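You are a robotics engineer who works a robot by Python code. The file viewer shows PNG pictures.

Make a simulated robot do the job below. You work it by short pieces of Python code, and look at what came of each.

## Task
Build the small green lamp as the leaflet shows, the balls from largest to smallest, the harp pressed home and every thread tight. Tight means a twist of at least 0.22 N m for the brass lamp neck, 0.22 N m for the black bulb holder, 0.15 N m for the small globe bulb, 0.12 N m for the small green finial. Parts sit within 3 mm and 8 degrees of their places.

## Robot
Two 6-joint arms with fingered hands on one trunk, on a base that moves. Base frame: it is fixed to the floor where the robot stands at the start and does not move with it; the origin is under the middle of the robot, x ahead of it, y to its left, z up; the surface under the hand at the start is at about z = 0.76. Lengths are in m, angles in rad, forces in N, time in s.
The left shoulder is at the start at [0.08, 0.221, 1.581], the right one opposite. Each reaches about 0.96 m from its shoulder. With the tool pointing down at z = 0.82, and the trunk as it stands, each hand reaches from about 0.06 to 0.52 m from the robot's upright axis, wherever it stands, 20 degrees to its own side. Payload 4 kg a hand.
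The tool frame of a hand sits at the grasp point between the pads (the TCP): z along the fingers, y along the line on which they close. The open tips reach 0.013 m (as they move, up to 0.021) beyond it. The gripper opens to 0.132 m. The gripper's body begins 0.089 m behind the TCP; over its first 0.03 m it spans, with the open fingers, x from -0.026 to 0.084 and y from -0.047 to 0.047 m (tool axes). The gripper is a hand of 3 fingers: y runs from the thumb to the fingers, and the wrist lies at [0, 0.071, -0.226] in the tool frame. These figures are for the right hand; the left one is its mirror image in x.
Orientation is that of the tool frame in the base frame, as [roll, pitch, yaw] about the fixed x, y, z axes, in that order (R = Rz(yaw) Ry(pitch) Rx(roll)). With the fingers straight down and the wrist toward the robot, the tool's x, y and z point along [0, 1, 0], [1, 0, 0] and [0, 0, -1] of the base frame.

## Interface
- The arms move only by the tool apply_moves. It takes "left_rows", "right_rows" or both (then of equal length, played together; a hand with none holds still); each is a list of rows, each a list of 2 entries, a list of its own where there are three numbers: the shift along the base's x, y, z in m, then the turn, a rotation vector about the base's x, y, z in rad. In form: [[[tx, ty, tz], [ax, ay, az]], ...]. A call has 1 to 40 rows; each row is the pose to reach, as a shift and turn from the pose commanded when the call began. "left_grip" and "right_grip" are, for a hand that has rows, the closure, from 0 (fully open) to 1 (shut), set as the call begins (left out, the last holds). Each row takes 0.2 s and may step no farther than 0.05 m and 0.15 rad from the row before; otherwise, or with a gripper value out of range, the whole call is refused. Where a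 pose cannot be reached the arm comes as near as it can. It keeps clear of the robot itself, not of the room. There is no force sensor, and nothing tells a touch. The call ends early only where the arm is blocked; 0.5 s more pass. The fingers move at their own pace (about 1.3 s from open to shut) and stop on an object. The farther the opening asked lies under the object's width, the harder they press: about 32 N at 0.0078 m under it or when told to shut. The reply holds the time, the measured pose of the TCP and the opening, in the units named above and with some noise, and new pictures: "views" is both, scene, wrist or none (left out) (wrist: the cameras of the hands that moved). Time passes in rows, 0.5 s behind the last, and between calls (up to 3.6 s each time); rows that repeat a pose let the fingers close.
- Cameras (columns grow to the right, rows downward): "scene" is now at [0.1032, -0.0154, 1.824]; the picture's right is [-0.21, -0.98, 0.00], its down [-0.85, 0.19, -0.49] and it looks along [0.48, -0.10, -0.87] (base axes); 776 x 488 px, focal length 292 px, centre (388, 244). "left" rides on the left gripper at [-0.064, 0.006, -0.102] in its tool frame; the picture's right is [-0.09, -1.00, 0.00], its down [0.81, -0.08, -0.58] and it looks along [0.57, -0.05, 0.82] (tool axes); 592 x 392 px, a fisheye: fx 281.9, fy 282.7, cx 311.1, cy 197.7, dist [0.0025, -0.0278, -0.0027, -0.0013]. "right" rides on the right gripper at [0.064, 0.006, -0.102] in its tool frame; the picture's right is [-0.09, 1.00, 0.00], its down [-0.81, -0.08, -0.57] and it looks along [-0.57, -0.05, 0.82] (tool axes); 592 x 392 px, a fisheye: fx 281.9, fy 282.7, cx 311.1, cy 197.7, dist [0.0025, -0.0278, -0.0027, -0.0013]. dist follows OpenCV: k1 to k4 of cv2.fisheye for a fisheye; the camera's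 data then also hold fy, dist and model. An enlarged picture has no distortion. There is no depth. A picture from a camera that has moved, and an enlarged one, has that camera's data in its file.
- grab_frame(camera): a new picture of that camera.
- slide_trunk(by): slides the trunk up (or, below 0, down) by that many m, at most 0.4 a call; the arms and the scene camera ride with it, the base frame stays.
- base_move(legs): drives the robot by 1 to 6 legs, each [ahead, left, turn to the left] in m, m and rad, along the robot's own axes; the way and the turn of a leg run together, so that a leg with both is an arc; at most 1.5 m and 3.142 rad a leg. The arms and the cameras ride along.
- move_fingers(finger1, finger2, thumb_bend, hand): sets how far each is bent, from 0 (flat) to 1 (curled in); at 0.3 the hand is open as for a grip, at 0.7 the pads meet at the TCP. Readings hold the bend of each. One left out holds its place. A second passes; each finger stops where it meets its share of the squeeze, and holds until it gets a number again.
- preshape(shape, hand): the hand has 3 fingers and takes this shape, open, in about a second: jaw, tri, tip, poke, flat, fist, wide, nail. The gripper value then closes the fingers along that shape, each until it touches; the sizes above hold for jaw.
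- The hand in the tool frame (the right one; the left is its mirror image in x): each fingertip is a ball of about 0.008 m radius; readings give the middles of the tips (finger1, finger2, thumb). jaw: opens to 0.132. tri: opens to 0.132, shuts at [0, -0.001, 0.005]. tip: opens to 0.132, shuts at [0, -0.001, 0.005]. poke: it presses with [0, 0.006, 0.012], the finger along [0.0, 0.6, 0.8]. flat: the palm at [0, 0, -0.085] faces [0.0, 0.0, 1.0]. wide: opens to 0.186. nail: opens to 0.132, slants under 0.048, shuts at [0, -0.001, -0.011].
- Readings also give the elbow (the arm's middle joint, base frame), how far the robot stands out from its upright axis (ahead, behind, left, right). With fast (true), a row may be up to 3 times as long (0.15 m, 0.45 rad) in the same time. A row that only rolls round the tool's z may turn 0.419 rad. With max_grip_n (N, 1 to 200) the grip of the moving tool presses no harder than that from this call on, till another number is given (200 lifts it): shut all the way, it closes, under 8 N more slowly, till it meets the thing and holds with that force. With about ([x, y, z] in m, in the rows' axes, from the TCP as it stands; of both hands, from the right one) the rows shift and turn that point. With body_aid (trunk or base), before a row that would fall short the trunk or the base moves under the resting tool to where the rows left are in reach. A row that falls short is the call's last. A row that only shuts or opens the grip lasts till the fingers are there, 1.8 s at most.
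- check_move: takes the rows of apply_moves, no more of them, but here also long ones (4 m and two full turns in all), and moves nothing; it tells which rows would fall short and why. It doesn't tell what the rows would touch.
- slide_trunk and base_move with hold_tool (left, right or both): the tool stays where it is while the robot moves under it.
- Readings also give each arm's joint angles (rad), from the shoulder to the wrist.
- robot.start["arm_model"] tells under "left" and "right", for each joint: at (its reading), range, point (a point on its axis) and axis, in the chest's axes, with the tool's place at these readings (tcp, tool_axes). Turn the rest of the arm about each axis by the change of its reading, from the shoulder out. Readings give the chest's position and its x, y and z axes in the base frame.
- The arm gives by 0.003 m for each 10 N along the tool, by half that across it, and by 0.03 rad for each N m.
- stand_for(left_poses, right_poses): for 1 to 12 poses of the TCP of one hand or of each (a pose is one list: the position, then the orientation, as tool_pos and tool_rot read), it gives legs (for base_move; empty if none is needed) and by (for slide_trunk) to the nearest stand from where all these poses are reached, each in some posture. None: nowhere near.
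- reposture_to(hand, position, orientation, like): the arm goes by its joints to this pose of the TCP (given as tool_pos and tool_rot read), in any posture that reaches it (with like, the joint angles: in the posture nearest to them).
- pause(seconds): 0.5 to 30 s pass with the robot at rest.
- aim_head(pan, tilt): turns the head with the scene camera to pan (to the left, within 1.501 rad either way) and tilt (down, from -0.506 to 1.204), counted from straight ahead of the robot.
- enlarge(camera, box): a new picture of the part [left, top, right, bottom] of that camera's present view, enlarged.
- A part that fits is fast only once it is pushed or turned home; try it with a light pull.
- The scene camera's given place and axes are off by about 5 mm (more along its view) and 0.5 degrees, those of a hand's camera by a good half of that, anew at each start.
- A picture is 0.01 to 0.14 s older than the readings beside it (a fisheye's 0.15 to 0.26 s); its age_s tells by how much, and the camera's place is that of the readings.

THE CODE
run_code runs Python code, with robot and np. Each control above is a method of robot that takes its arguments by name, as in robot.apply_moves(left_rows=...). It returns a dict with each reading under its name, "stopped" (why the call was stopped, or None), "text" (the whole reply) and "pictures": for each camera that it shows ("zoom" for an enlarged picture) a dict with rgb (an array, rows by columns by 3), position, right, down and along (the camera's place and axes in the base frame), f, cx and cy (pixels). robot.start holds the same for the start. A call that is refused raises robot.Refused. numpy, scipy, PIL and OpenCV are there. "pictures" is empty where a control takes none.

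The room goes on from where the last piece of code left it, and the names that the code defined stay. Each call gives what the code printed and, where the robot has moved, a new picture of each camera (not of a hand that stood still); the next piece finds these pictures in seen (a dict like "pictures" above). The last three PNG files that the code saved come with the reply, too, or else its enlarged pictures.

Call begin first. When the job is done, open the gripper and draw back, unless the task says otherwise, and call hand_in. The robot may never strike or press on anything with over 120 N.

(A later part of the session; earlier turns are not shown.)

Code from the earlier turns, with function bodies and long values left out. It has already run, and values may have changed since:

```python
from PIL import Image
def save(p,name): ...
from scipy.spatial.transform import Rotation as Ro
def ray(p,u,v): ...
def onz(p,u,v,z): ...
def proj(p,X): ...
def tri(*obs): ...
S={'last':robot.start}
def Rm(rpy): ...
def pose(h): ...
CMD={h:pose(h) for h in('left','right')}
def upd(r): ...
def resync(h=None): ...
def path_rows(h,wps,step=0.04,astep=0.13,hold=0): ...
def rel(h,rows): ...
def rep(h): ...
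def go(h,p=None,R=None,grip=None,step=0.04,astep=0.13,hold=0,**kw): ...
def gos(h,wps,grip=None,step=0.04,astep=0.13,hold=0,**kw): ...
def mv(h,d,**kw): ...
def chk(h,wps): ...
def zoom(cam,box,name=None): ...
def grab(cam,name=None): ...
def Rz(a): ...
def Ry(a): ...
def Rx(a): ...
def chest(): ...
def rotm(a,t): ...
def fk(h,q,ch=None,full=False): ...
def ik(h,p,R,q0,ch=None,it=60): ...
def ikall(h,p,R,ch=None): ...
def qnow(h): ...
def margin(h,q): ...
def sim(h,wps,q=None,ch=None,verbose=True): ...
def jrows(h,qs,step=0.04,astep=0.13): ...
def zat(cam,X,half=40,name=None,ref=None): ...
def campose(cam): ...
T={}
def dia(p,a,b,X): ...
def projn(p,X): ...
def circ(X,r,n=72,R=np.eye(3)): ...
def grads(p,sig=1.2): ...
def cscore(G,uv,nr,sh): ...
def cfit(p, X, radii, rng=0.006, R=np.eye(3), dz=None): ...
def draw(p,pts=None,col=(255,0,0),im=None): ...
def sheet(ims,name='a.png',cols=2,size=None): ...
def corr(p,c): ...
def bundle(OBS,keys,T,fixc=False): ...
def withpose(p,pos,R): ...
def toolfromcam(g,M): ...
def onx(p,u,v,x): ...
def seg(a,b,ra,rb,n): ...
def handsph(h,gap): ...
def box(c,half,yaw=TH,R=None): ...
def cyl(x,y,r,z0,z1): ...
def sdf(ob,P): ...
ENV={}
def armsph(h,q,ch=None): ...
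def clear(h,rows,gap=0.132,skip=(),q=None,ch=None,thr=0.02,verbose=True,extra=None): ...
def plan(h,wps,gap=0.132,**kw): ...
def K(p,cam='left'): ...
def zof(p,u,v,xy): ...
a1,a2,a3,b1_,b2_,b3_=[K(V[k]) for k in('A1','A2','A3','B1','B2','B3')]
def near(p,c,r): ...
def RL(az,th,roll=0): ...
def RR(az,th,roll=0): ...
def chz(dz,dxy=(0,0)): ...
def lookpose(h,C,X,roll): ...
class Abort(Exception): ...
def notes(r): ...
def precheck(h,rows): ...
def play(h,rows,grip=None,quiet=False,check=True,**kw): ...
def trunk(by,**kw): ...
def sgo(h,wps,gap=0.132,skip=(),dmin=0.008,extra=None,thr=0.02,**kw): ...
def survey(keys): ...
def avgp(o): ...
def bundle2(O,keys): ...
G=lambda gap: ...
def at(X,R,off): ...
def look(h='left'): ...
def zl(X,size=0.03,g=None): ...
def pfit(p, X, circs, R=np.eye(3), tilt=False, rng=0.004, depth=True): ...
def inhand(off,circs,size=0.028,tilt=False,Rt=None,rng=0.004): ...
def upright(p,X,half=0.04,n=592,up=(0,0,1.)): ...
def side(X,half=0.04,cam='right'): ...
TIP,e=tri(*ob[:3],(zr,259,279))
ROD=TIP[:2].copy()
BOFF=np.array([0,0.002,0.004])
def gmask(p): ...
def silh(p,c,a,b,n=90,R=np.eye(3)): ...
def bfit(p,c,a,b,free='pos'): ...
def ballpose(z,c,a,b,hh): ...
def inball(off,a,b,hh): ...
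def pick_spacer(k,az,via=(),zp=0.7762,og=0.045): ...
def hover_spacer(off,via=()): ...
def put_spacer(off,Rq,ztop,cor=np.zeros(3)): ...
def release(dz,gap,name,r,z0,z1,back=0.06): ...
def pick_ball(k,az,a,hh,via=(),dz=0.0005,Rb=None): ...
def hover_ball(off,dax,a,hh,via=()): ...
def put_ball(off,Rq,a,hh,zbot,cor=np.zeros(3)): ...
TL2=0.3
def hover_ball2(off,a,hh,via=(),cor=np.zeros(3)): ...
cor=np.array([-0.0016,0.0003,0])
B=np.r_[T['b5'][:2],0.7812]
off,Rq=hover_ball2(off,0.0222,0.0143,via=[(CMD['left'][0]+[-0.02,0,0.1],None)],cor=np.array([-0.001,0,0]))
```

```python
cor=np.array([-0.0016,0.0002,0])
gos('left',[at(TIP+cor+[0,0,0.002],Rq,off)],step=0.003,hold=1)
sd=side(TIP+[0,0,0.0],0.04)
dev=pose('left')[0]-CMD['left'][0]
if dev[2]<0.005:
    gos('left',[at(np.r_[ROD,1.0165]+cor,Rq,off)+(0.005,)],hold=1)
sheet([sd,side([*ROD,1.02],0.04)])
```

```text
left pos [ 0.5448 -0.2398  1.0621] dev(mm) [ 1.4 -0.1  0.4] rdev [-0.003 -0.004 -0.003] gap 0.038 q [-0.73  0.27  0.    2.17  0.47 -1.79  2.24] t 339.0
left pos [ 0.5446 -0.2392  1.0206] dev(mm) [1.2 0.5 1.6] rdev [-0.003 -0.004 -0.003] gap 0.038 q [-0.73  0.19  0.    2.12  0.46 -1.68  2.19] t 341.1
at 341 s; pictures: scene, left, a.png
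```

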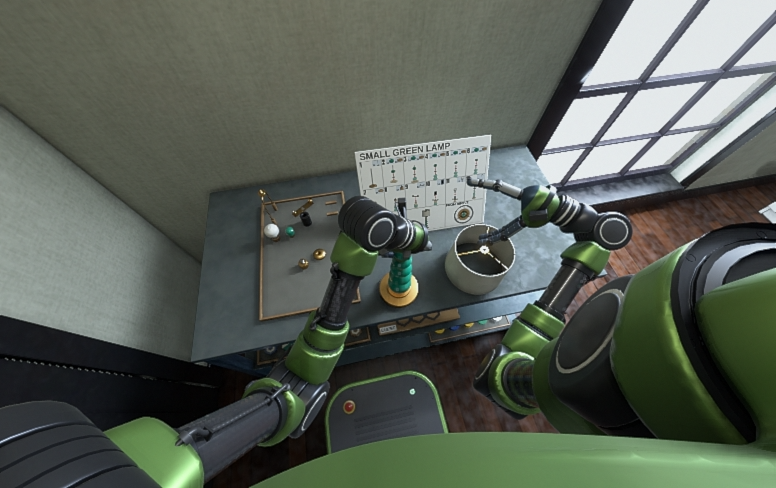

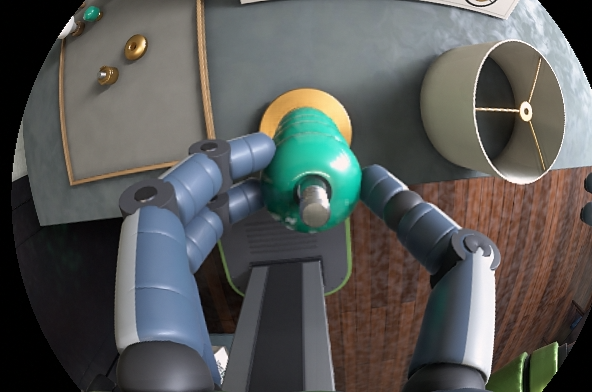

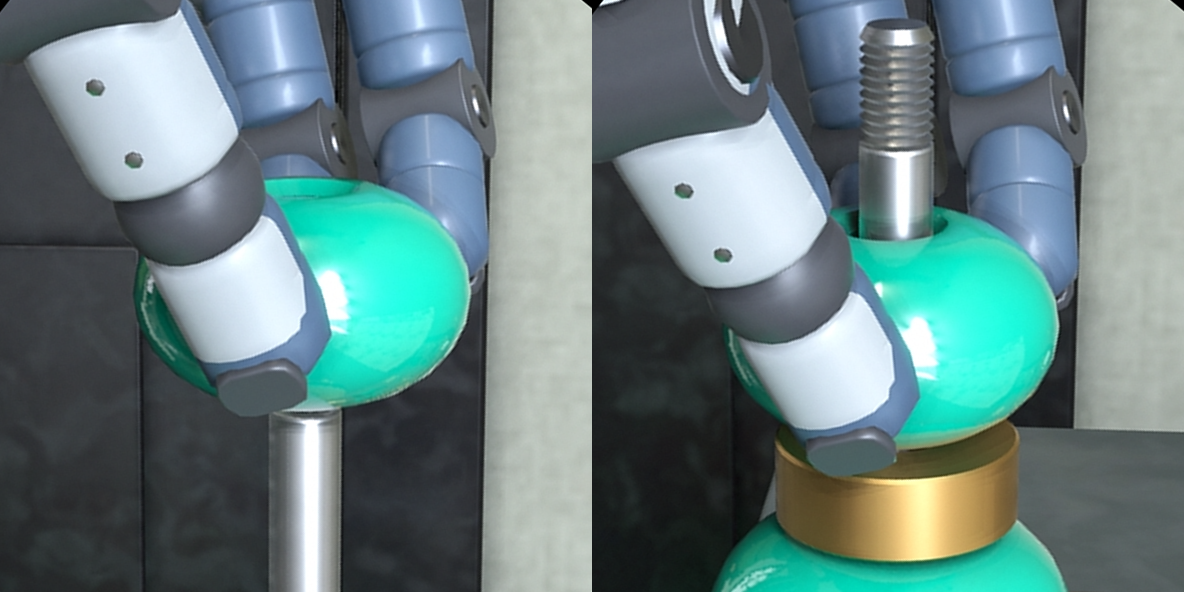

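```python
mv('left',[0,0,-0.001],step=0.002,quiet=True)
go('left',grip=G(0.066),hold=2,quiet=True)
ENV['st9']=cyl(*ROD,0.022,1.0025,1.031); p=CMD['left'][0]
sgo('left',[(p+[0,0,0.02],None,0.01),(p+[0,0,0.07],None)],gap=0.066,dmin=0.001)
sgo('left',[at([0.60,-0.11,1.08],RL(0.1,0.5),BOFF),at([0.62,-0.02,0.90],RL(0,0.9),BOFF),at([0.63,0.0,0.81],RL(0,1.35),BOFF)],gap=0.12,grip=G(0.12),hold=2)
sd0=side([*ROD,1.01],0.06); g=look()
zc=upright(zl(T['cap'],0.04,g),np.r_[T['cap'][:2],0.774],0.03); zn=upright(zl(T['neck']-[0,0,0.02],0.04,g),np.r_[T['neck'][:2],0.785],0.03)
sheet([sd0,zc,zn],cols=3); print(zc['along'],zn['along'])
```

```text
end q [-0.72  0.32  0.    2.17  0.48 -1.85  2.27] margin 0.16 jump 0.03 close: {'st9': (0.0113, 'tip', 0)}
left pos [ 0.5441 -0.2396  1.0898] dev(mm) [0.7 0.1 1.8] rdev [-0.003 -0.004 -0.003] gap 0.0649 q [-0.73  0.32  0.    2.19  0.48 -1.85  2.28] t 344.9
end q [-0.26 -0.41  0.    1.55  2.17 -0.42 -0.56] margin 0.16 jump 0.4 close: {}
left pos [ 0.6265 -0.0031  0.8132] dev(mm) [ 0.4 -1.1  2.3] rdev [ 0.006 -0.001  0.   ] gap 0.1215 q [-0.27 -0.41  0.    1.56  2.18 -0.4  -0.57] t 349.1
[ 0.8379 -0.1306 -0.5299] [ 0.83    0.1182 -0.545 ]
at 349 s; pictures: scene, left, a.png
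```

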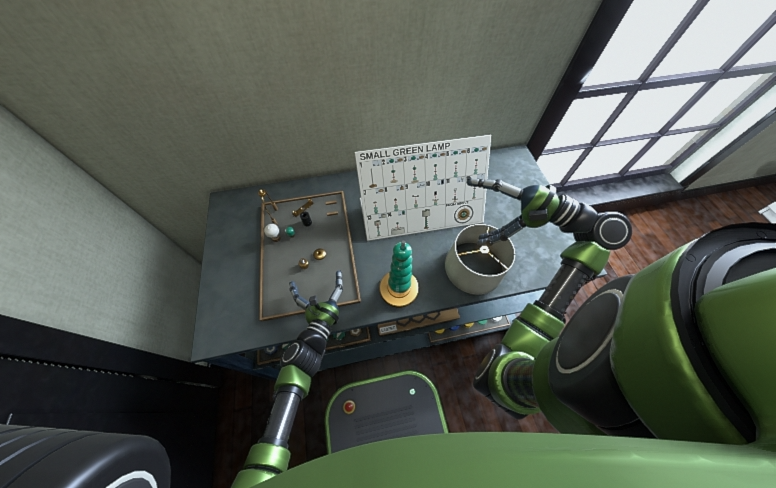

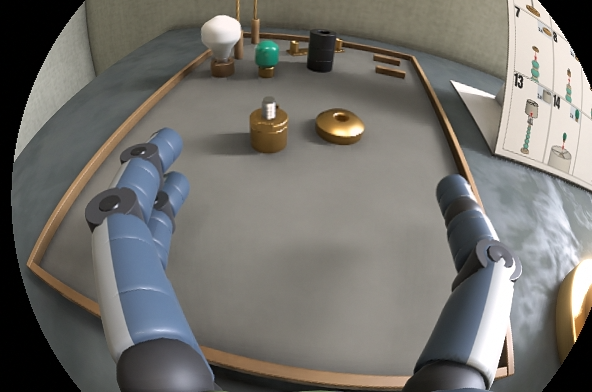

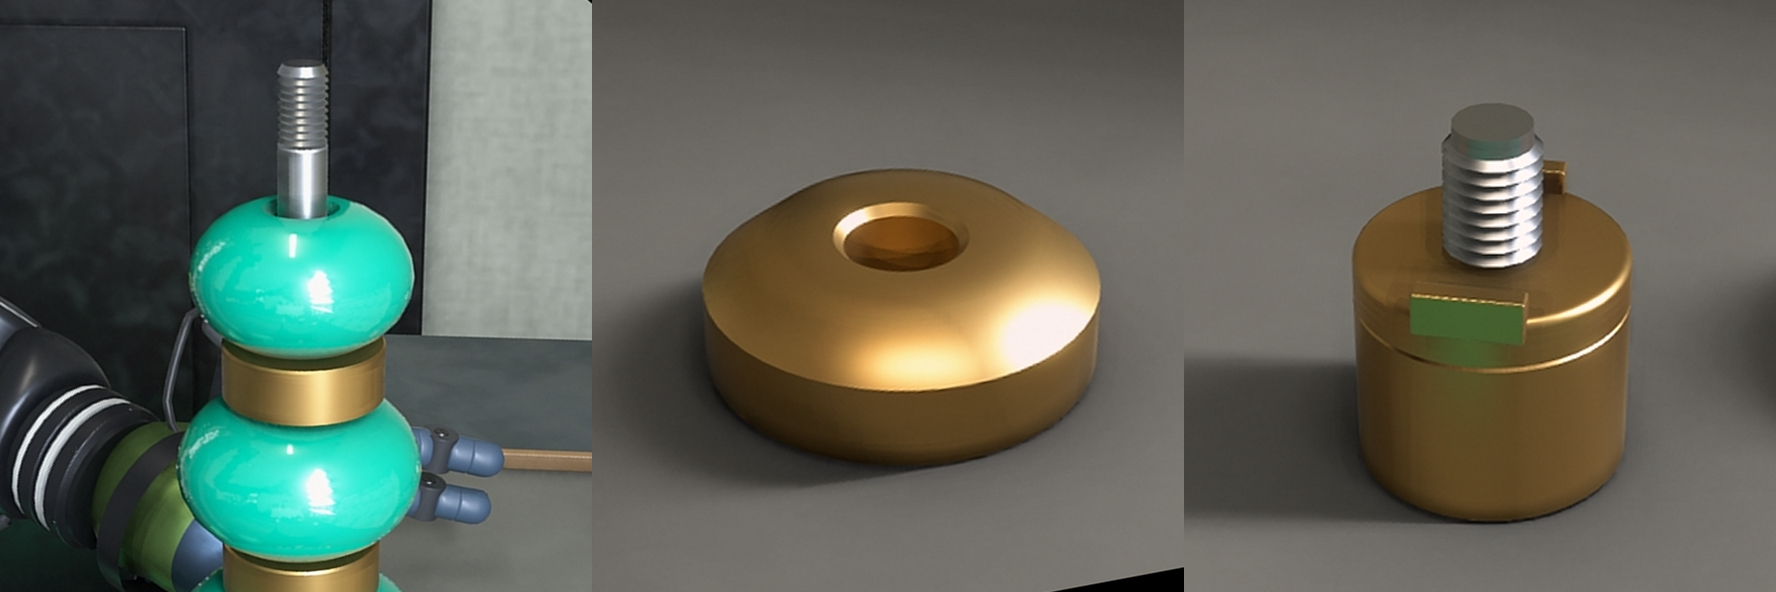

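```python
Xc,e=tri((zc,902-592,236),(a2,377,161),(b2_,424.5,131)); print(Xc,e,onz(zc,902-592,236,0.781))
Xn,e=tri((zn,1493-1184,121),(a2,298,207.5),(b2_,326.5,178)); print(Xn,e)
print('wall top',zof(zc,310,391,near(zc,Xc,0.02)),'bottom',zof(zc,310,465,near(zc,Xc,0.02)))
print('neck bottom',zof(zn,308,520,near(zn,Xn,0.014)),'groove',zof(zn,308,371,near(zn,Xn,0.014)),'stud foot',zof(zn,308,267,near(zn,Xn,0.005)),'lugtop',zof(zn,285,299,near(zn,Xn,0.014)))
COFF=np.array([0,0.0015,0.0045]); B=np.r_[Xc[:2],0.775]
for az in(-0.7,-0.4,-0.1):
    print(az); plan('left',[at([0.66,0,0.88],RL(0,0.7),COFF),at(B+[0,0,0.09],RL(az,0),COFF),at(B,RL(az,0),COFF)],0.052)
```

```text
[ 0.7391 -0.0266  0.7805] [0.0008, 0.0012, 0.0006] [ 0.7391 -0.0272  0.781 ]
[0.715  0.0291 0.8045] [0.0011, 0.0015, 0.0005]
wall top [ 0.7192 -0.024   0.776 ] bottom [ 0.7192 -0.0241  0.7675]
neck bottom [0.7013 0.0263 0.7675] groove [0.7012 0.0263 0.7857] stud foot [0.7102 0.0276 0.7918] lugtop [0.7009 0.0285 0.7939]
-0.7
end q [-0.09  0.55  0.    0.86  0.61 -1.75  1.08] margin 0.02 jump 0.4 close: {'table': (0.0025, 'tip', 27), 'cap': (0.0049, 'tip', 27), 'neck': (0.0196, 'finger', 26), 'floor': (-0.0005, 'tip', 27)}
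-0.4
end q [-0.08  0.47  0.    0.98  0.68 -1.62  1.33] margin 0.17 jump 0.4 close: {'table': (0.0025, 'tip', 25), 'cap': (0.0049, 'tip', 25), 'neck': (0.0064, 'finger', 25), 'floor': (-0.0005, 'tip', 25)}
-0.1
end q [-0.08  0.4   0.    1.1   0.7  -1.47  1.59] margin 0.34 jump 0.4 close: {'table': (0.0025, 'tip', 23), 'cap': (0.0049, 'tip', 23), 'neck': (-0.005, 'finger', 23), 'floor': (-0.0005, 'tip', 23)}
at 349 s; pictures: none, as the robot has not moved
```

```python
T['cap']=Xc; T['neck']=Xn; Rc_=RL(-0.55,0)
sgo('left',[at([0.65,0,0.86],RL(-0.2,0.9),COFF)+(0.015,),at(B+[0,0,0.09],RL(-0.4,0.2),COFF),at(B+[0,0,0.03],Rc_,COFF)],gap=0.052,grip=G(0.052),hold=2,astep=0.08)
z=zl(Xc,0.035); uv,sc,pts=cfit(z,Xc,[0.0068,0.02],0.004,dz=[0,-0.0048]); Y=onz(z,*uv,Xc[2]); print(Y,Xc,sc)
B[:2]=0.5*(Y[:2]+Xc[:2]); B[2]=0.7745
sgo('left',[at(B,Rc_,COFF)],gap=0.052,step=0.008,hold=1,dmin=-0.002)
z0=zl(Xc,0.04)
r=go('left',grip=1.0,hold=4,max_grip_n=10); print(r['left_fingertips'])
r=mv('left',[0,0,0.02],step=0.005,hold=1); print(r['left_fingertips'])
CAPC=[(0.0068,0),(0.02,-0.0048)]
off,im,_=inhand(COFF-[0,0,0.005],CAPC,0.033,tilt=True)
sheet([draw(z,pts),z0,im,side(Xc+[0,0,0.02],0.04)],size=480)
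```

```text
end q [-0.09  0.49  0.    1.05  0.66 -1.77  1.27] margin 0.23 jump 0.36 close: {'cap': (0.015, 'tip', 20), 'neck': (0.0142, 'finger', 20)}
left pos [ 0.7375 -0.0282  0.8099] dev(mm) [-0.8 -0.3  0.4] rdev [ 0.001 -0.     0.001] gap 0.0521 q [-0.08  0.46  0.    1.11  0.67 -1.8   1.28] t 353.8
[ 0.738  -0.0274  0.7805] [ 0.7391 -0.0266  0.7805] 0.31090141057908016
end q [-0.08  0.5   0.    0.94  0.65 -1.7   1.21] margin 0.25 jump 0.09 close: {'table': (0.002, 'tip', 2), 'cap': (0.0044, 'tip', 2), 'neck': (0.0126, 'finger', 2), 'floor': (-0.001, 'tip', 2)}
left pos [ 0.7385 -0.0302  0.7818] dev(mm) [ 0.8 -1.9  2.8] rdev [-0.001 -0.002  0.001] gap 0.052 q [-0.09  0.48  0.    0.98  0.65 -1.71  1.22] t 355.0
left pos [ 0.7388 -0.0305  0.7818] dev(mm) [ 1.1 -2.2  2.8] rdev [-0.002 -0.001  0.001] gap 0.0323 q [-0.09  0.49  0.    0.98  0.66 -1.71  1.22] t 356.7
[[-0.0117, 0.0232, 0.0047], [0.0121, 0.0239, 0.0052], [0.0, -0.025, 0.0046]]
left pos [ 0.7388 -0.0285  0.8001] dev(mm) [ 1.1 -0.2  1.1] rdev [-0.001 -0.002  0.001] gap 0.0323 q [-0.08  0.47  0.    1.06  0.66 -1.76  1.26] t 357.9
[[-0.0117, 0.0232, 0.0047], [0.0121, 0.0239, 0.0052], [0.0, -0.025, 0.0046]]
inhand [0.0002 0.0006 0.0005] axis [-0.0052  0.0103  0.9999] score 0.373
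at 358 s; pictures: scene, left, a.png
```

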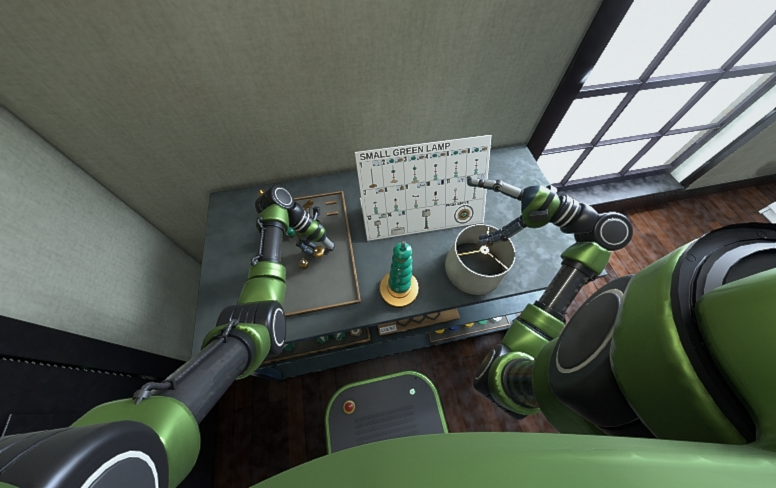

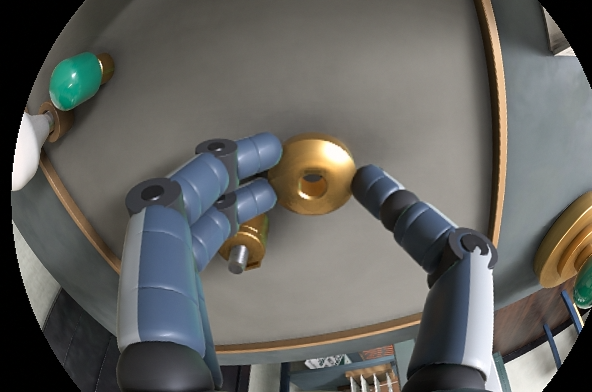

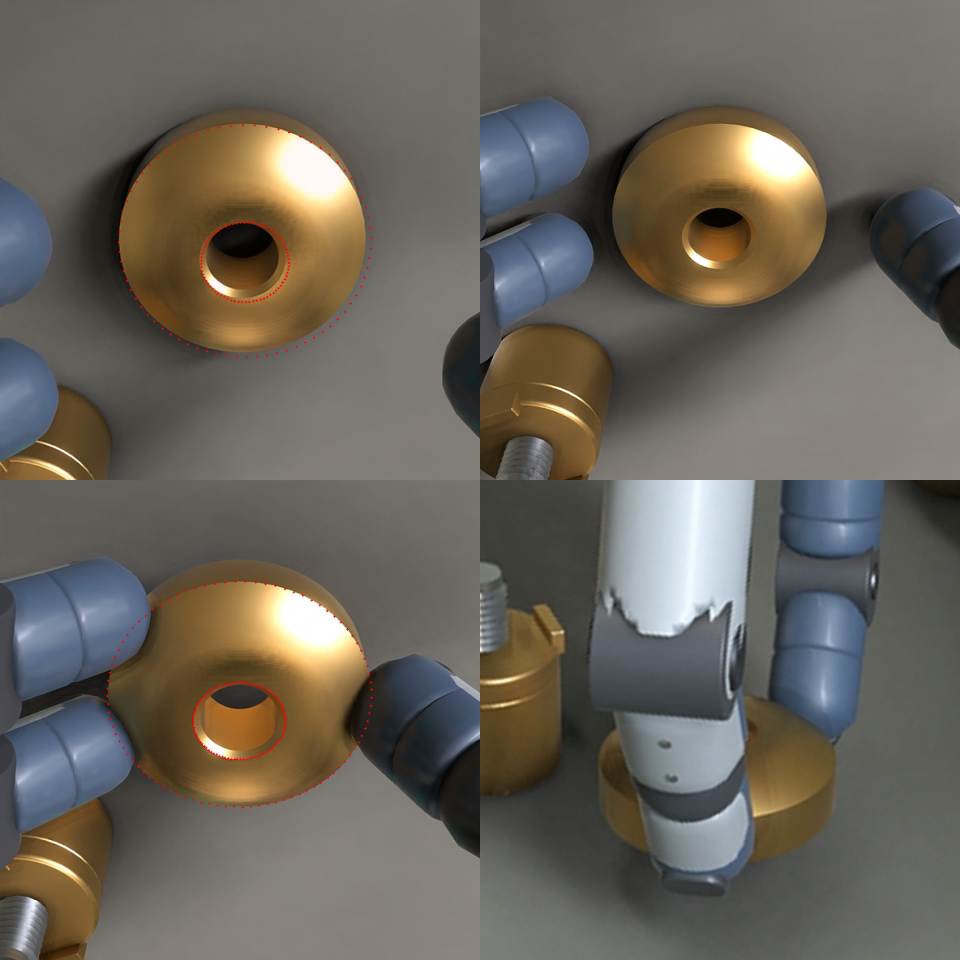

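```python
def azrange(h,z,ch,xy=None,q0=None):
    xy=ROD if xy is None else xy; ok=[]
    q=np.array([-0.75,0.3,0,1.8,0.4,-1.6,2.3]) if q0 is None else q0
    res=[]
    for sgn in(1,-1):
        qq=q.copy(); a=0.0; last=None
        while abs(a)<3:
            qq,o=ik(h,np.r_[xy,z],RL(a,0),qq,ch)
            if not o or margin(h,qq)<0.04: break
            last=a; a+=sgn*0.05
        res.append(None if last is None else round(last,2))
    return res[::-1]
cz=chest()[0][2]
for dxy in((0,0),(-0.08,0),(-0.14,0.0),(-0.08,0.08)):
  for tz in(1.40,1.49,1.58):
    print(dxy,tz,[azrange('left',z,chz(tz-cz,dxy)) for z in(1.07,1.11,1.18,1.27)])
```

```text
(0, 0) 1.4 [[-0.35, 0.45], [-0.1, 0.4], [None, None], [None, None]]
(0, 0) 1.49 [[-0.7, 0.5], [-0.55, 0.45], [-0.25, 0.4], [None, None]]
(0, 0) 1.58 [[-1.0, 0.5], [-0.85, 0.5], [-0.65, 0.45], [-0.25, 0.4]]
(-0.08, 0) 1.4 [[-0.4, 0.55], [-0.25, 0.55], [None, None], [None, None]]
(-0.08, 0) 1.49 [[-0.7, 0.6], [-0.6, 0.6], [-0.3, 0.55], [None, None]]
(-0.08, 0) 1.58 [[-1.05, 0.65], [-0.9, 0.6], [-0.65, 0.6], [-0.3, 0.55]]
(-0.14, 0.0) 1.4 [[-0.5, 0.65], [-0.35, 0.65], [-0.1, 0.6], [None, None]]
(-0.14, 0.0) 1.49 [[-0.8, 0.7], [-0.65, 0.65], [-0.4, 0.65], [-0.1, 0.6]]
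(-0.14, 0.0) 1.58 [[-1.2, 0.7], [-1.0, 0.7], [-0.7, 0.65], [-0.4, 0.65]]
(-0.08, 0.08) 1.4 [[-0.7, 0.5], [-0.55, 0.45], [-0.3, 0.45], [None, None]]
(-0.08, 0.08) 1.49 [[-1.0, 0.5], [-0.85, 0.5], [-0.65, 0.45], [-0.3, 0.45]]
(-0.08, 0.08) 1.58 [[-1.6, 0.55], [-1.2, 0.55], [-0.95, 0.5], [-0.65, 0.45]]
at 358 s; pictures: none, as the robot has not moved
```

```python
del ENV['cap']; CAPC=[(0.0068,0),(0.0195,-0.0048)]
Rq=RL(0.15,0); p=CMD['left'][0]; cor=np.array([-0.001,0,0])
sgo('left',[(p+[0,0,0.05],None),at([0.72,-0.06,0.92],RL(0.4,0),off),at([0.68,-0.12,1.06],RL(0.55,0),off),at(TIP+cor+[0.03,0.02,0.03],RL(0.25,0),off),at(TIP+cor+[0,0,0.02],Rq,off)+(0.01,)],gap=0.033,hold=2,extra=np.array([[0,0,0.0,0.013]]),dmin=0.005)
o2,im,z=inhand(off,CAPC,0.033); p,R=S['tp']; print('cap-tip',p+R@o2-TIP)
sheet([draw(z,projn(z,circ(TIP,0.0038)),(0,255,0),im),side(TIP+[0,0,0.005],0.035)])
```

```text
end q [-0.69  0.4   0.    2.05  0.4  -1.83  2.74] margin 0.13 jump 0.08 close: {'rod': (0.0075, 'held', 40), 'neck': (0.0151, 'finger', 0)}
left pos [ 0.5466 -0.2407  1.0784] dev(mm) [ 1.3 -0.7  0.7] rdev [ 0.002 -0.005  0.002] gap 0.0327 q [-0.7   0.39  0.    2.07  0.39 -1.84  2.74] t 363.3
inhand [-0.0012  0.0003 -0.0015] axis [0. 0. 1.] score 0.294
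cap-tip [ 0.002  -0.0008  0.0226]
at 363 s; pictures: scene, left, a.png
```

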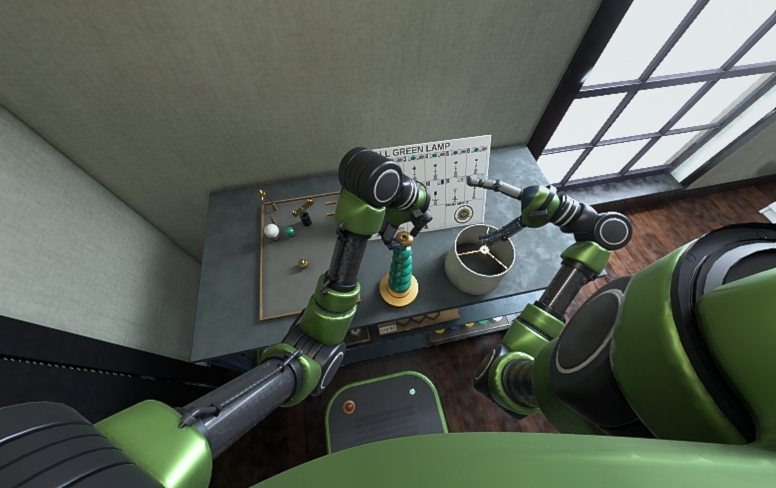

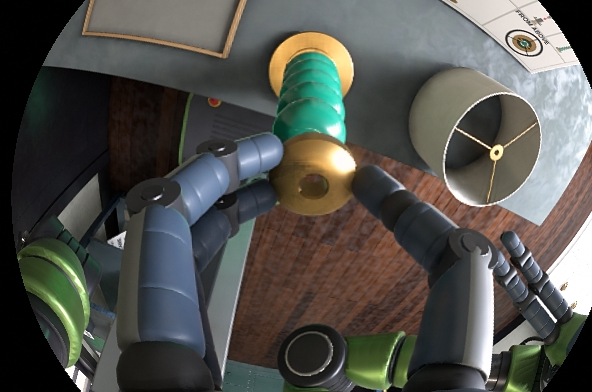

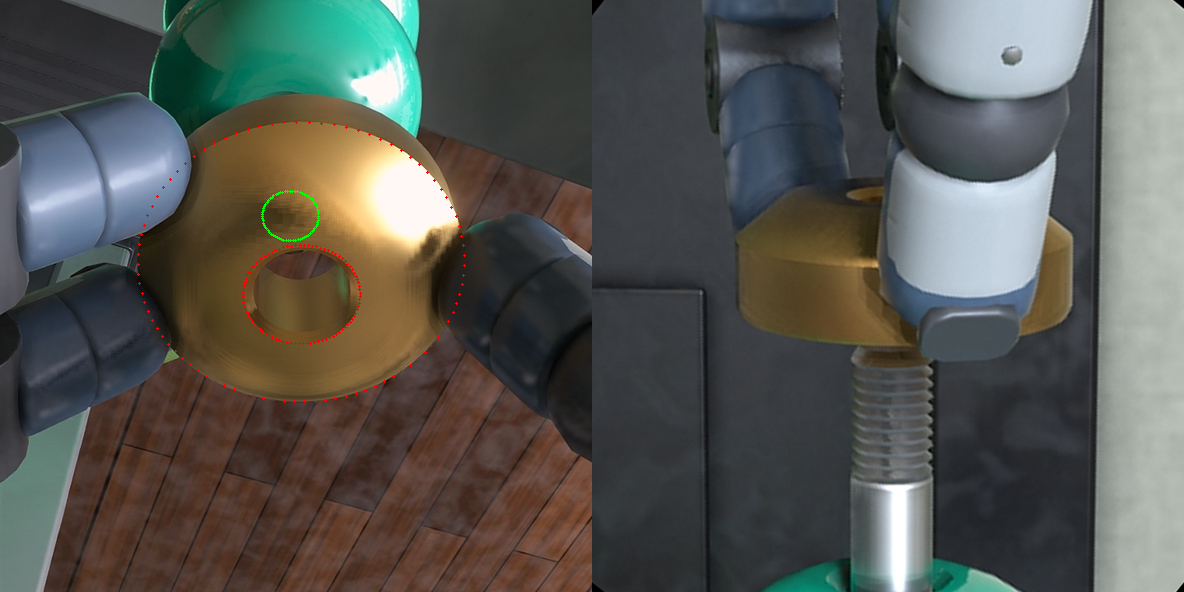

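```python
cor=np.array([-0.0028,0.0006,0])
go('left',*at(TIP+cor+[0,0,0.02],Rq,off),hold=1)
sheet([side(TIP+[0,0,0.005],0.035),side(TIP+[0,0,0.0],0.035,'scene')])
```

```text
left pos [ 0.5447 -0.2409  1.079 ] dev(mm) [ 1.2 -1.5  1.3] rdev [ 0.003 -0.008 -0.   ] gap 0.0327 q [-0.7   0.39  0.    2.07  0.39 -1.84  2.75] t 363.9
at 364 s; pictures: scene, a.png
```

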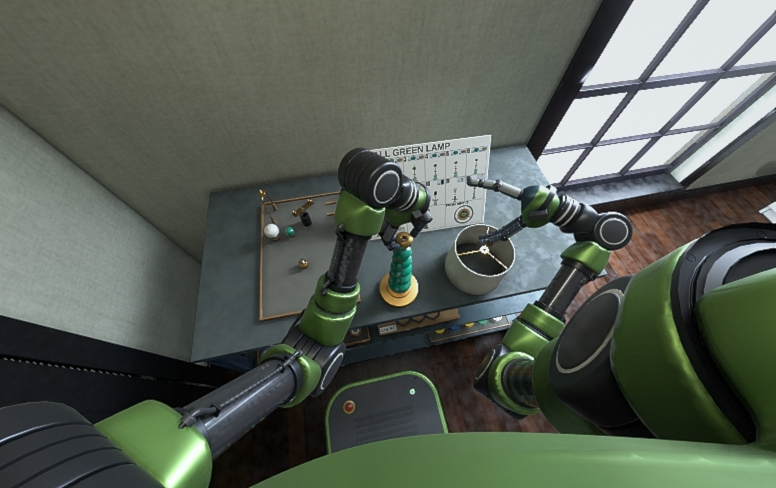

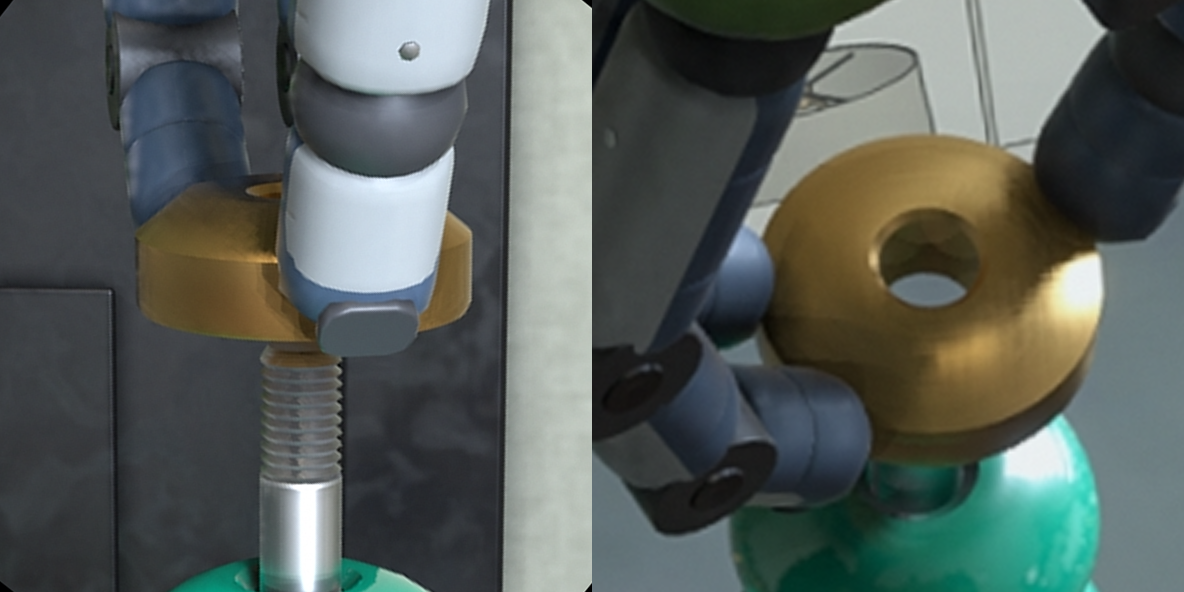

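```python
cor=np.array([-0.0028,0.0018,0])
gos('left',[at(TIP+cor+[0,0,0.019],Rq,off),at(TIP+cor+[0,0,0.005],Rq,off)],step=0.003,hold=1)
s1=side(TIP+[0,0,-0.005],0.035); dev=pose('left')[0]-CMD['left'][0]; o2,im,z=inhand(off,CAPC,0.033)
if np.linalg.norm(o2-off)<0.004:
    gos('left',[at(np.r_[ROD,1.0445]+cor,Rq,off)],step=0.004,hold=1)
sheet([s1,side(TIP+[0,0,-0.015],0.035),side(TIP+[0,0,-0.01],0.035,'scene')],cols=3,size=450)
```

```text
left pos [ 0.5455 -0.2399  1.0639] dev(mm) [ 2.  -1.7  1.2] rdev [ 0.003 -0.008 -0.   ] gap 0.0328 q [-0.7   0.36  0.    2.06  0.39 -1.8   2.73] t 365.7
inhand [-0.0011  0.0001 -0.0011] axis [0. 0. 1.] score 0.282
left pos [ 0.5448 -0.239   1.0464] dev(mm) [ 1.3 -0.8  1.4] rdev [ 0.005 -0.003 -0.001] gap 0.0328 q [-0.7   0.33  0.    2.05  0.38 -1.76  2.72] t 367.1
at 367 s; pictures: scene, left, a.png
```

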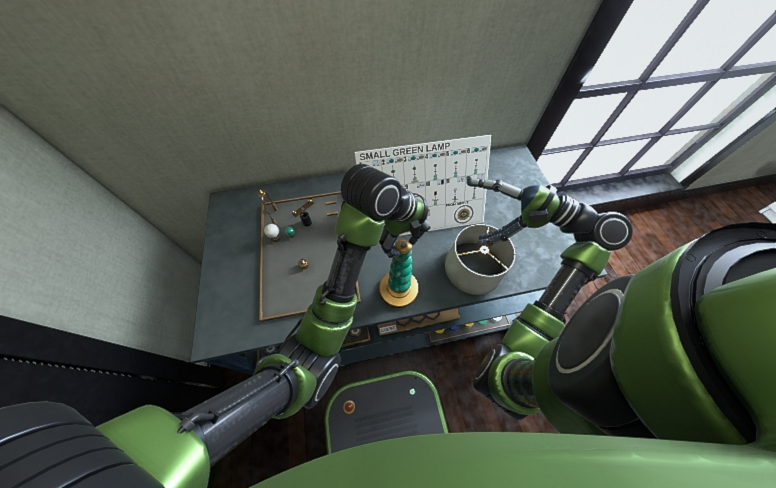

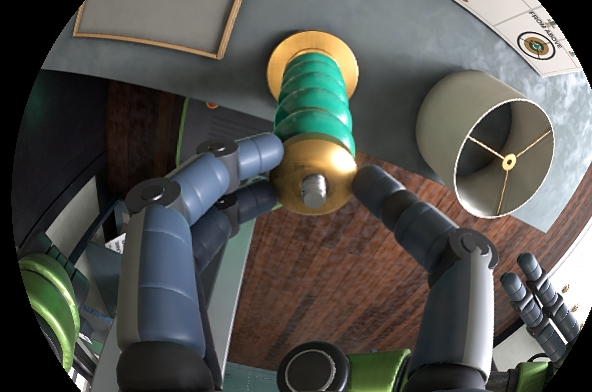

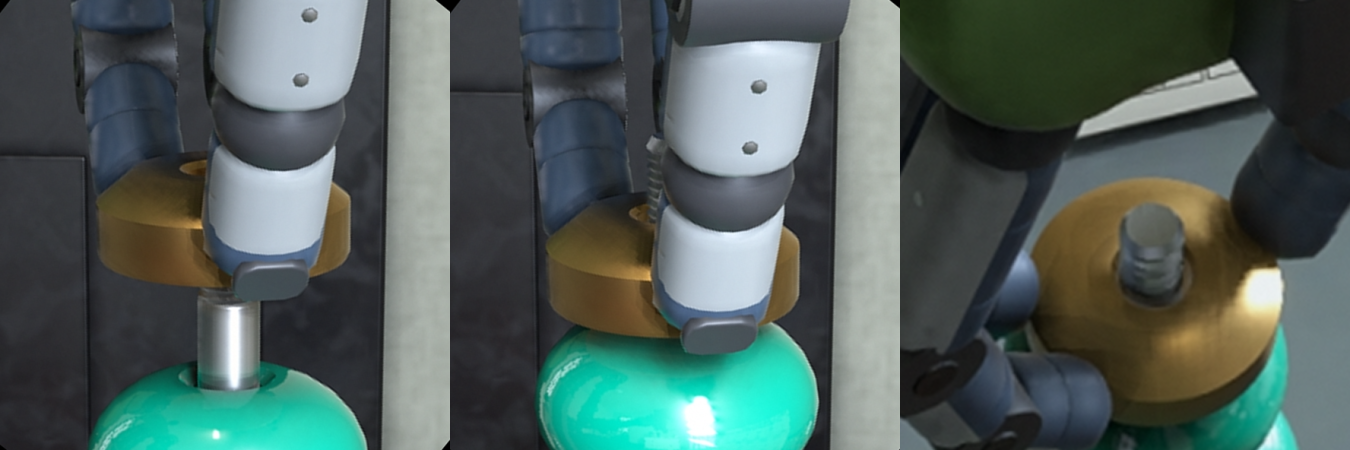

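```python
mv('left',[0,0,-0.001],quiet=True)
go('left',grip=G(0.056),hold=2,quiet=True)
ENV['st10']=cyl(*ROD,0.0195,1.031,1.044); p=CMD['left'][0]
sgo('left',[(p+[0,0,0.04],None,0.01)],gap=0.056,dmin=0.001)
NOFF=np.array([0,0.002,0.0045]); Rn=RL(0.4,0); B=np.r_[T['neck'][:2],0.779]
sgo('left',[at([0.66,-0.13,1.06],RL(0.55,0),NOFF),at([0.71,-0.02,0.92],Rn,NOFF),at(B+[0,0,0.04],Rn,NOFF)],gap=0.044,grip=G(0.044),hold=2)
sd0=side([*ROD,1.04],0.035)
z=zl(T['neck']-[0,0,0.012],0.03); uv,sc,pts=cfit(z,T['neck'],[0.004,0.0138],0.004,dz=[0,-0.0138]); Y=onz(z,*uv,T['neck'][2]); print(Y,T['neck'],sc)
sheet([sd0,draw(z,pts)])
```

```text
end q [-0.69  0.41  0.    2.06  0.4  -1.85  2.75] margin 0.16 jump 0.02 close: {'st9': (0.0147, 'tip', 0), 'st10': (0.0082, 'tip', 0)}
left pos [ 0.5435 -0.2383  1.0863] dev(mm) [-0.  -0.1  2.3] rdev [ 0.002 -0.004  0.002] gap 0.0559 q [-0.7   0.4   0.    2.08  0.39 -1.86  2.76] t 370.5
end q [ 0.01  0.2   0.    1.52  0.61 -1.38  2.05] margin 0.16 jump 0.04 close: {'rod': (0.0197, 'tip', 0), 'neck': (0.0101, 'tip', 31)}
left pos [0.7177 0.0263 0.8246] dev(mm) [ 1.9 -1.   1.1] rdev [-0.002 -0.004 -0.001] gap 0.043 q [ 0.01  0.19  0.    1.54  0.61 -1.39  2.05] t 373.5
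[0.7165 0.0314 0.8045] [0.715  0.0291 0.8045] 0.4222112134744622
at 374 s; pictures: scene, left, a.png
```

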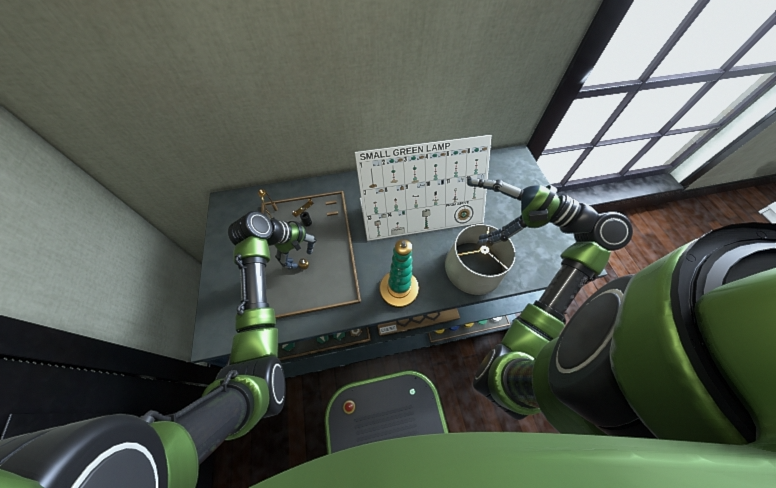

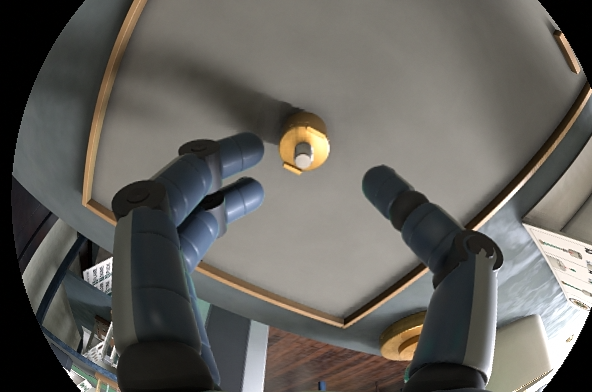

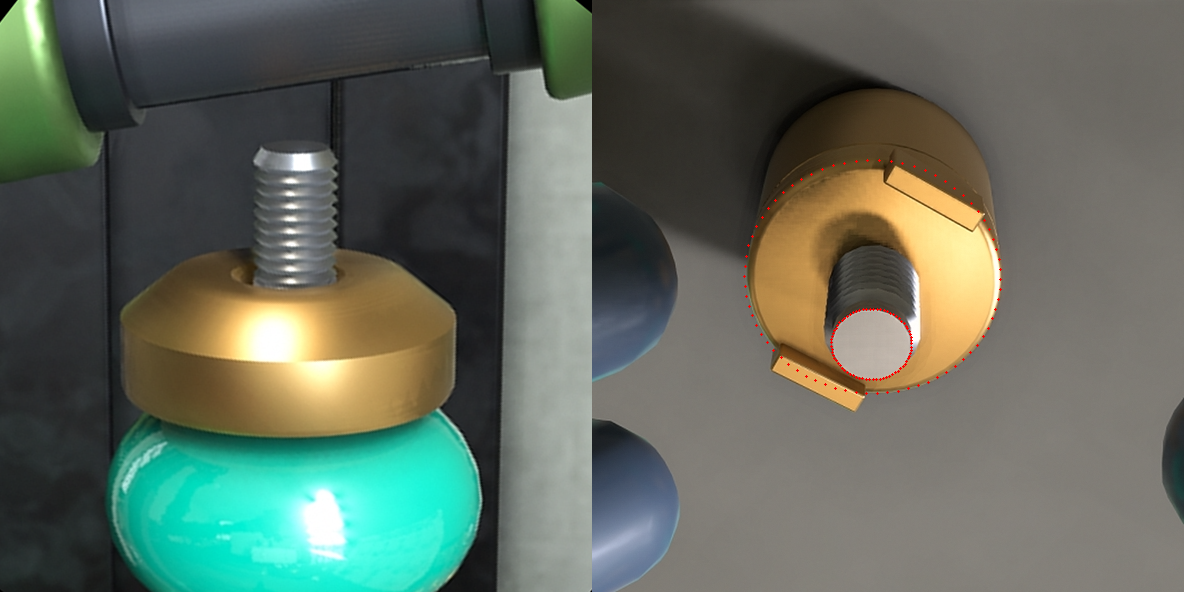

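```python
CMD['left']=(CMD['left'][0]+np.array([0.0011,-0.0007,0.0012]),Ro.from_rotvec([0.001,-0.003,0]).as_matrix()@CMD['left'][1])
B[:2]=0.5*(Y[:2]+T['neck'][:2]); B[2]=0.7795
sgo('left',[at(B,Rn,NOFF)],gap=0.044,step=0.01,hold=1,dmin=0.001)
NC=[(0.004,0),(0.0135,-0.0138)]
o0,im0,_=inhand(NOFF-[0,0,0.025],NC,0.03)
r=go('left',grip=1.0,hold=4,max_grip_n=14); print(r['left_fingertips'])
r=mv('left',[0,0,0.03],step=0.008,hold=1); print(r['left_fingertips'])
o1,im1,_=inhand(NOFF-[0,0,0.025],NC,0.03,tilt=True); del ENV['neck']
sheet([im0,im1,side(B+[0,0,0.035],0.035)],cols=3,size=450)
```

```text
end q [ 0.01  0.2   0.    1.4   0.63 -1.29  1.98] margin 0.65 jump 0.05 close: {'table': (0.007, 'tip', 2), 'neck': (0.0066, 'tip', 0), 'floor': (0.004, 'tip', 2)}
left pos [0.7158 0.0291 0.784 ] dev(mm) [-0.7  0.7  0. ] rdev [ 0.003  0.    -0.002] gap 0.043 q [ 0.01  0.19  0.    1.42  0.63 -1.3   1.98] t 375.2
inhand [ 0.002   0.0001 -0.0193] axis [0. 0. 1.] score 0.35
left pos [0.7157 0.0291 0.7839] dev(mm) [-0.8  0.7 -0.1] rdev [ 0.002  0.001 -0.002] gap 0.0231 q [ 0.01  0.19  0.    1.42  0.63 -1.3   1.98] t 377.6
[[-0.0113, 0.0143, 0.0043], [0.0121, 0.0177, 0.005], [0.0002, -0.0203, 0.0029]]
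left pos [0.7159 0.0293 0.8142] dev(mm) [-0.6  0.9  0.2] rdev [ 0.003  0.    -0.002] gap 0.0224 q [ 0.02  0.18  0.    1.52  0.62 -1.37  2.03] t 379.1
[[-0.0119, 0.0135, 0.0053], [0.0118, 0.0171, 0.0049], [0.0002, -0.0203, 0.0029]]
inhand [ 0.0021  0.0008 -0.0205] axis [-0.0132  0.0204  0.9997] score 0.333
at 379 s; pictures: scene, left, a.png
```

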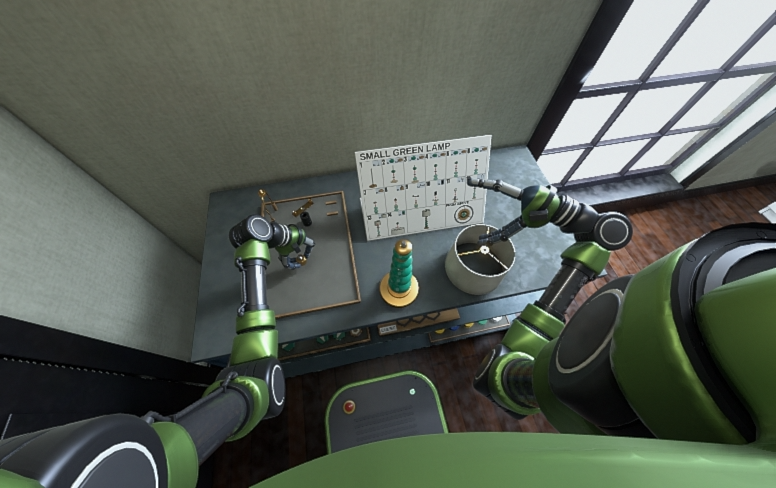

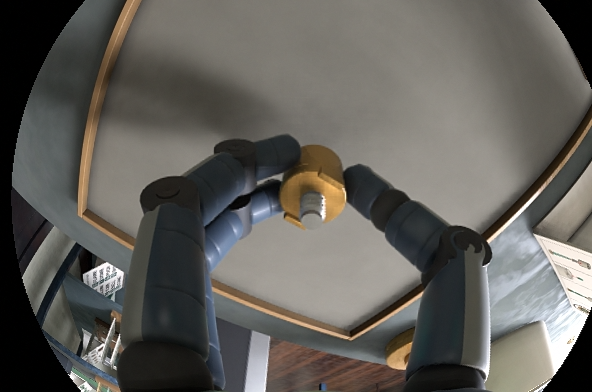

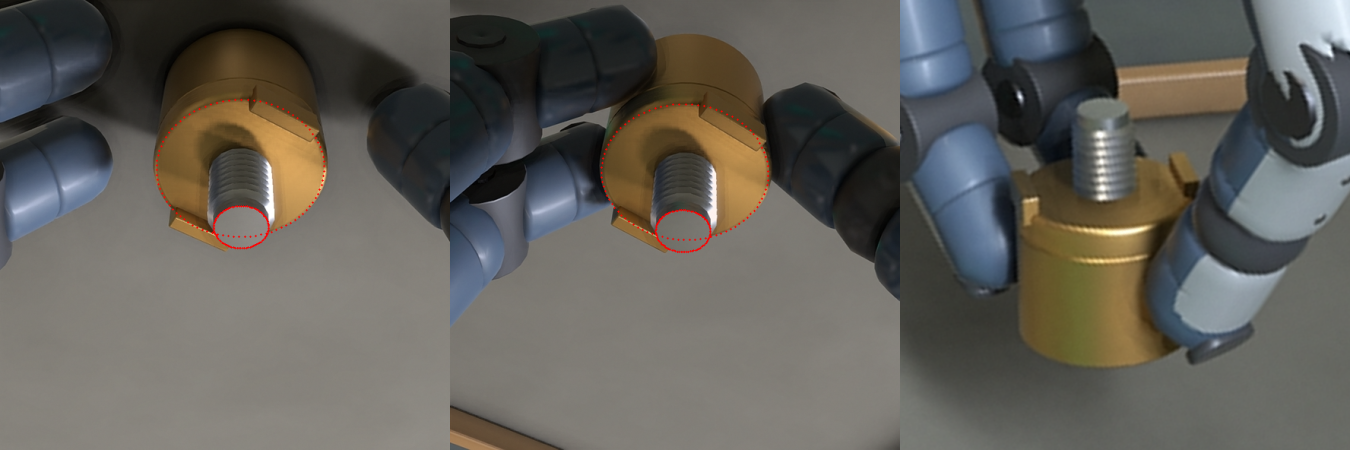

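```python
def trunk(by,**kw):
    z0=chest()[0][2]; r=upd(robot.slide_trunk(by=by,**kw)); resync()
    for h in('left','right'):
        g=grab(h); p,R=pose(h)
        if h=='left':
            g=look(); CMD[h]=S['tp']
    print('trunk',r['chest position'],r['stopped'],notes(r))
    if r['stopped'] or notes(r): raise Abort('trunk')
p=CMD['left'][0]
sgo('left',[(p+[-0.02,-0.06,0.11],None)],gap=0.023)
trunk(0.18,hold_tool='right'); rep('right')
NB=np.array([0.0024,0.0007,0.0165])   # neck bottom centre in tool frame
Rq=RL(0.45,0)
sgo('left',[at(TIP+[0.04,0.04,0.03],Rq,NB),at(TIP+[0,0,0.02],Rq,NB),at(TIP+[0,0,0.005],Rq,NB)+(0.005,)],gap=0.023,hold=2,dmin=0.004)
o1,im1,_=inhand(o1,NC,0.03); p,R=S['tp']; print('neck bottom - tip',p+R@NB-TIP)
sheet([im1,side(TIP+[0,0,0.008],0.035),side(TIP+[0,0,0.008],0.035,'scene')],cols=3,size=450)
```

```text
end q [-0.13  0.22  0.    1.79  0.55 -1.56  2.32] margin 0.45 jump 0.04 close: {}
left pos [ 0.6953 -0.0326  0.9233] dev(mm) [-1.2 -1.  -0.7] rdev [ 0.004 -0.002 -0.002] gap 0.0222 q [-0.13  0.21  0.    1.81  0.54 -1.56  2.33] t 380.4
trunk [0.1389, -0.0768, 1.5777] None []
right pos [ 0.5417 -0.4163  1.1017] dev(mm) [0. 0. 0.] rdev [0. 0. 0.] gap 0.132 q [ 0.86 -0.05  0.    1.57  1.74 -1.74  1.93] t 383.6
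end q [-0.73  0.13  0.    1.82  0.19 -1.28  2.87] margin 0.13 jump 0.03 close: {'rod': (0.0151, 'tip', 20)}
left pos [ 0.5464 -0.2389  1.0796] dev(mm) [-2.1  0.1  0.9] rdev [ 0.003 -0.002  0.003] gap 0.0223 q [-0.74  0.12  0.    1.84  0.18 -1.28  2.87] t 386.1
inhand [ 0.0017  0.0005 -0.0208] axis [0. 0. 1.] score 0.367
neck bottom - tip [-0.0011  0.0004  0.0054]
at 386 s; pictures: scene, left, a.png
```

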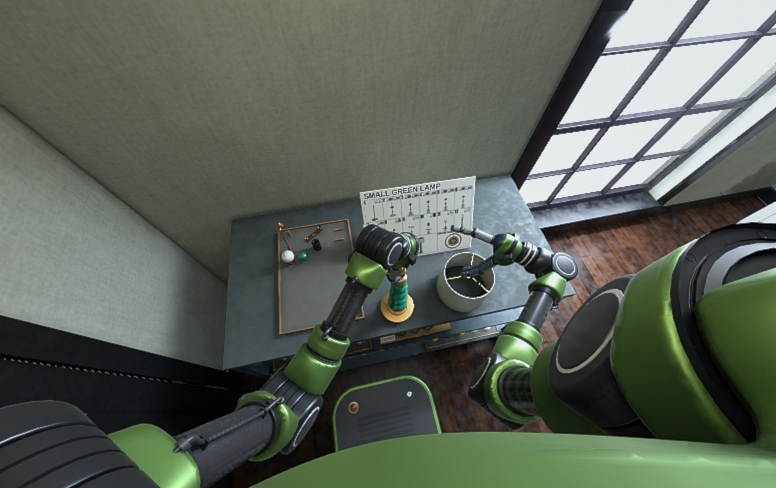

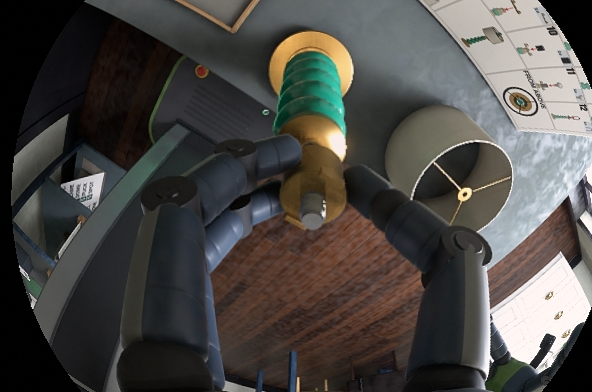

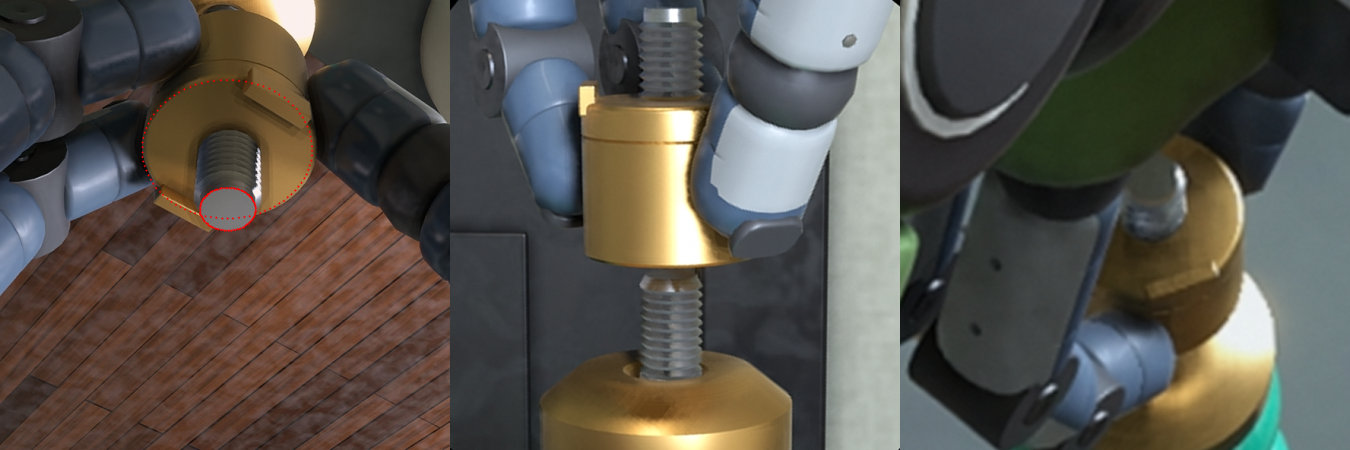

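```python
cor=np.array([0.0,0.0006,0]); ims=[]
for dz in(-0.001,-0.004,-0.007):
    go('left',*at(TIP+cor+[0,0,dz],Rq,NB),step=0.002,hold=1)
    o2,im1,_=inhand(o1,NC,0.03); ims.append(side(TIP+[0,0,0.0],0.03))
    if pose('left')[0][2]-CMD['left'][0][2]>0.003 or o2[2]<o1[2]-0.002: break
sheet(ims,cols=3)
```

```text
left pos [ 0.548  -0.2387  1.074 ] dev(mm) [-0.5 -0.3  1.3] rdev [ 0.003 -0.002  0.003] gap 0.0224 q [-0.74  0.12  0.    1.83  0.18 -1.27  2.87] t 387.2
inhand [ 0.0016  0.0006 -0.021 ] axis [0. 0. 1.] score 0.367
left pos [ 0.5469 -0.2388  1.0711] dev(mm) [-1.6 -0.4  1.4] rdev [ 0.004 -0.     0.003] gap 0.0224 q [-0.74  0.12  0.    1.82  0.19 -1.26  2.87] t 388.1
inhand [ 0.0013  0.0004 -0.0211] axis [0. 0. 1.] score 0.383
left pos [ 0.5487 -0.2377  1.0672] dev(mm) [0.2 0.7 0.5] rdev [ 0.002 -0.001  0.003] gap 0.0224 q [-0.74  0.12  0.    1.82  0.18 -1.25  2.86] t 388.8
inhand [-0.0009  0.0004 -0.0236] axis [0. 0. 1.] score 0.398
at 389 s; pictures: scene, left, a.png
```

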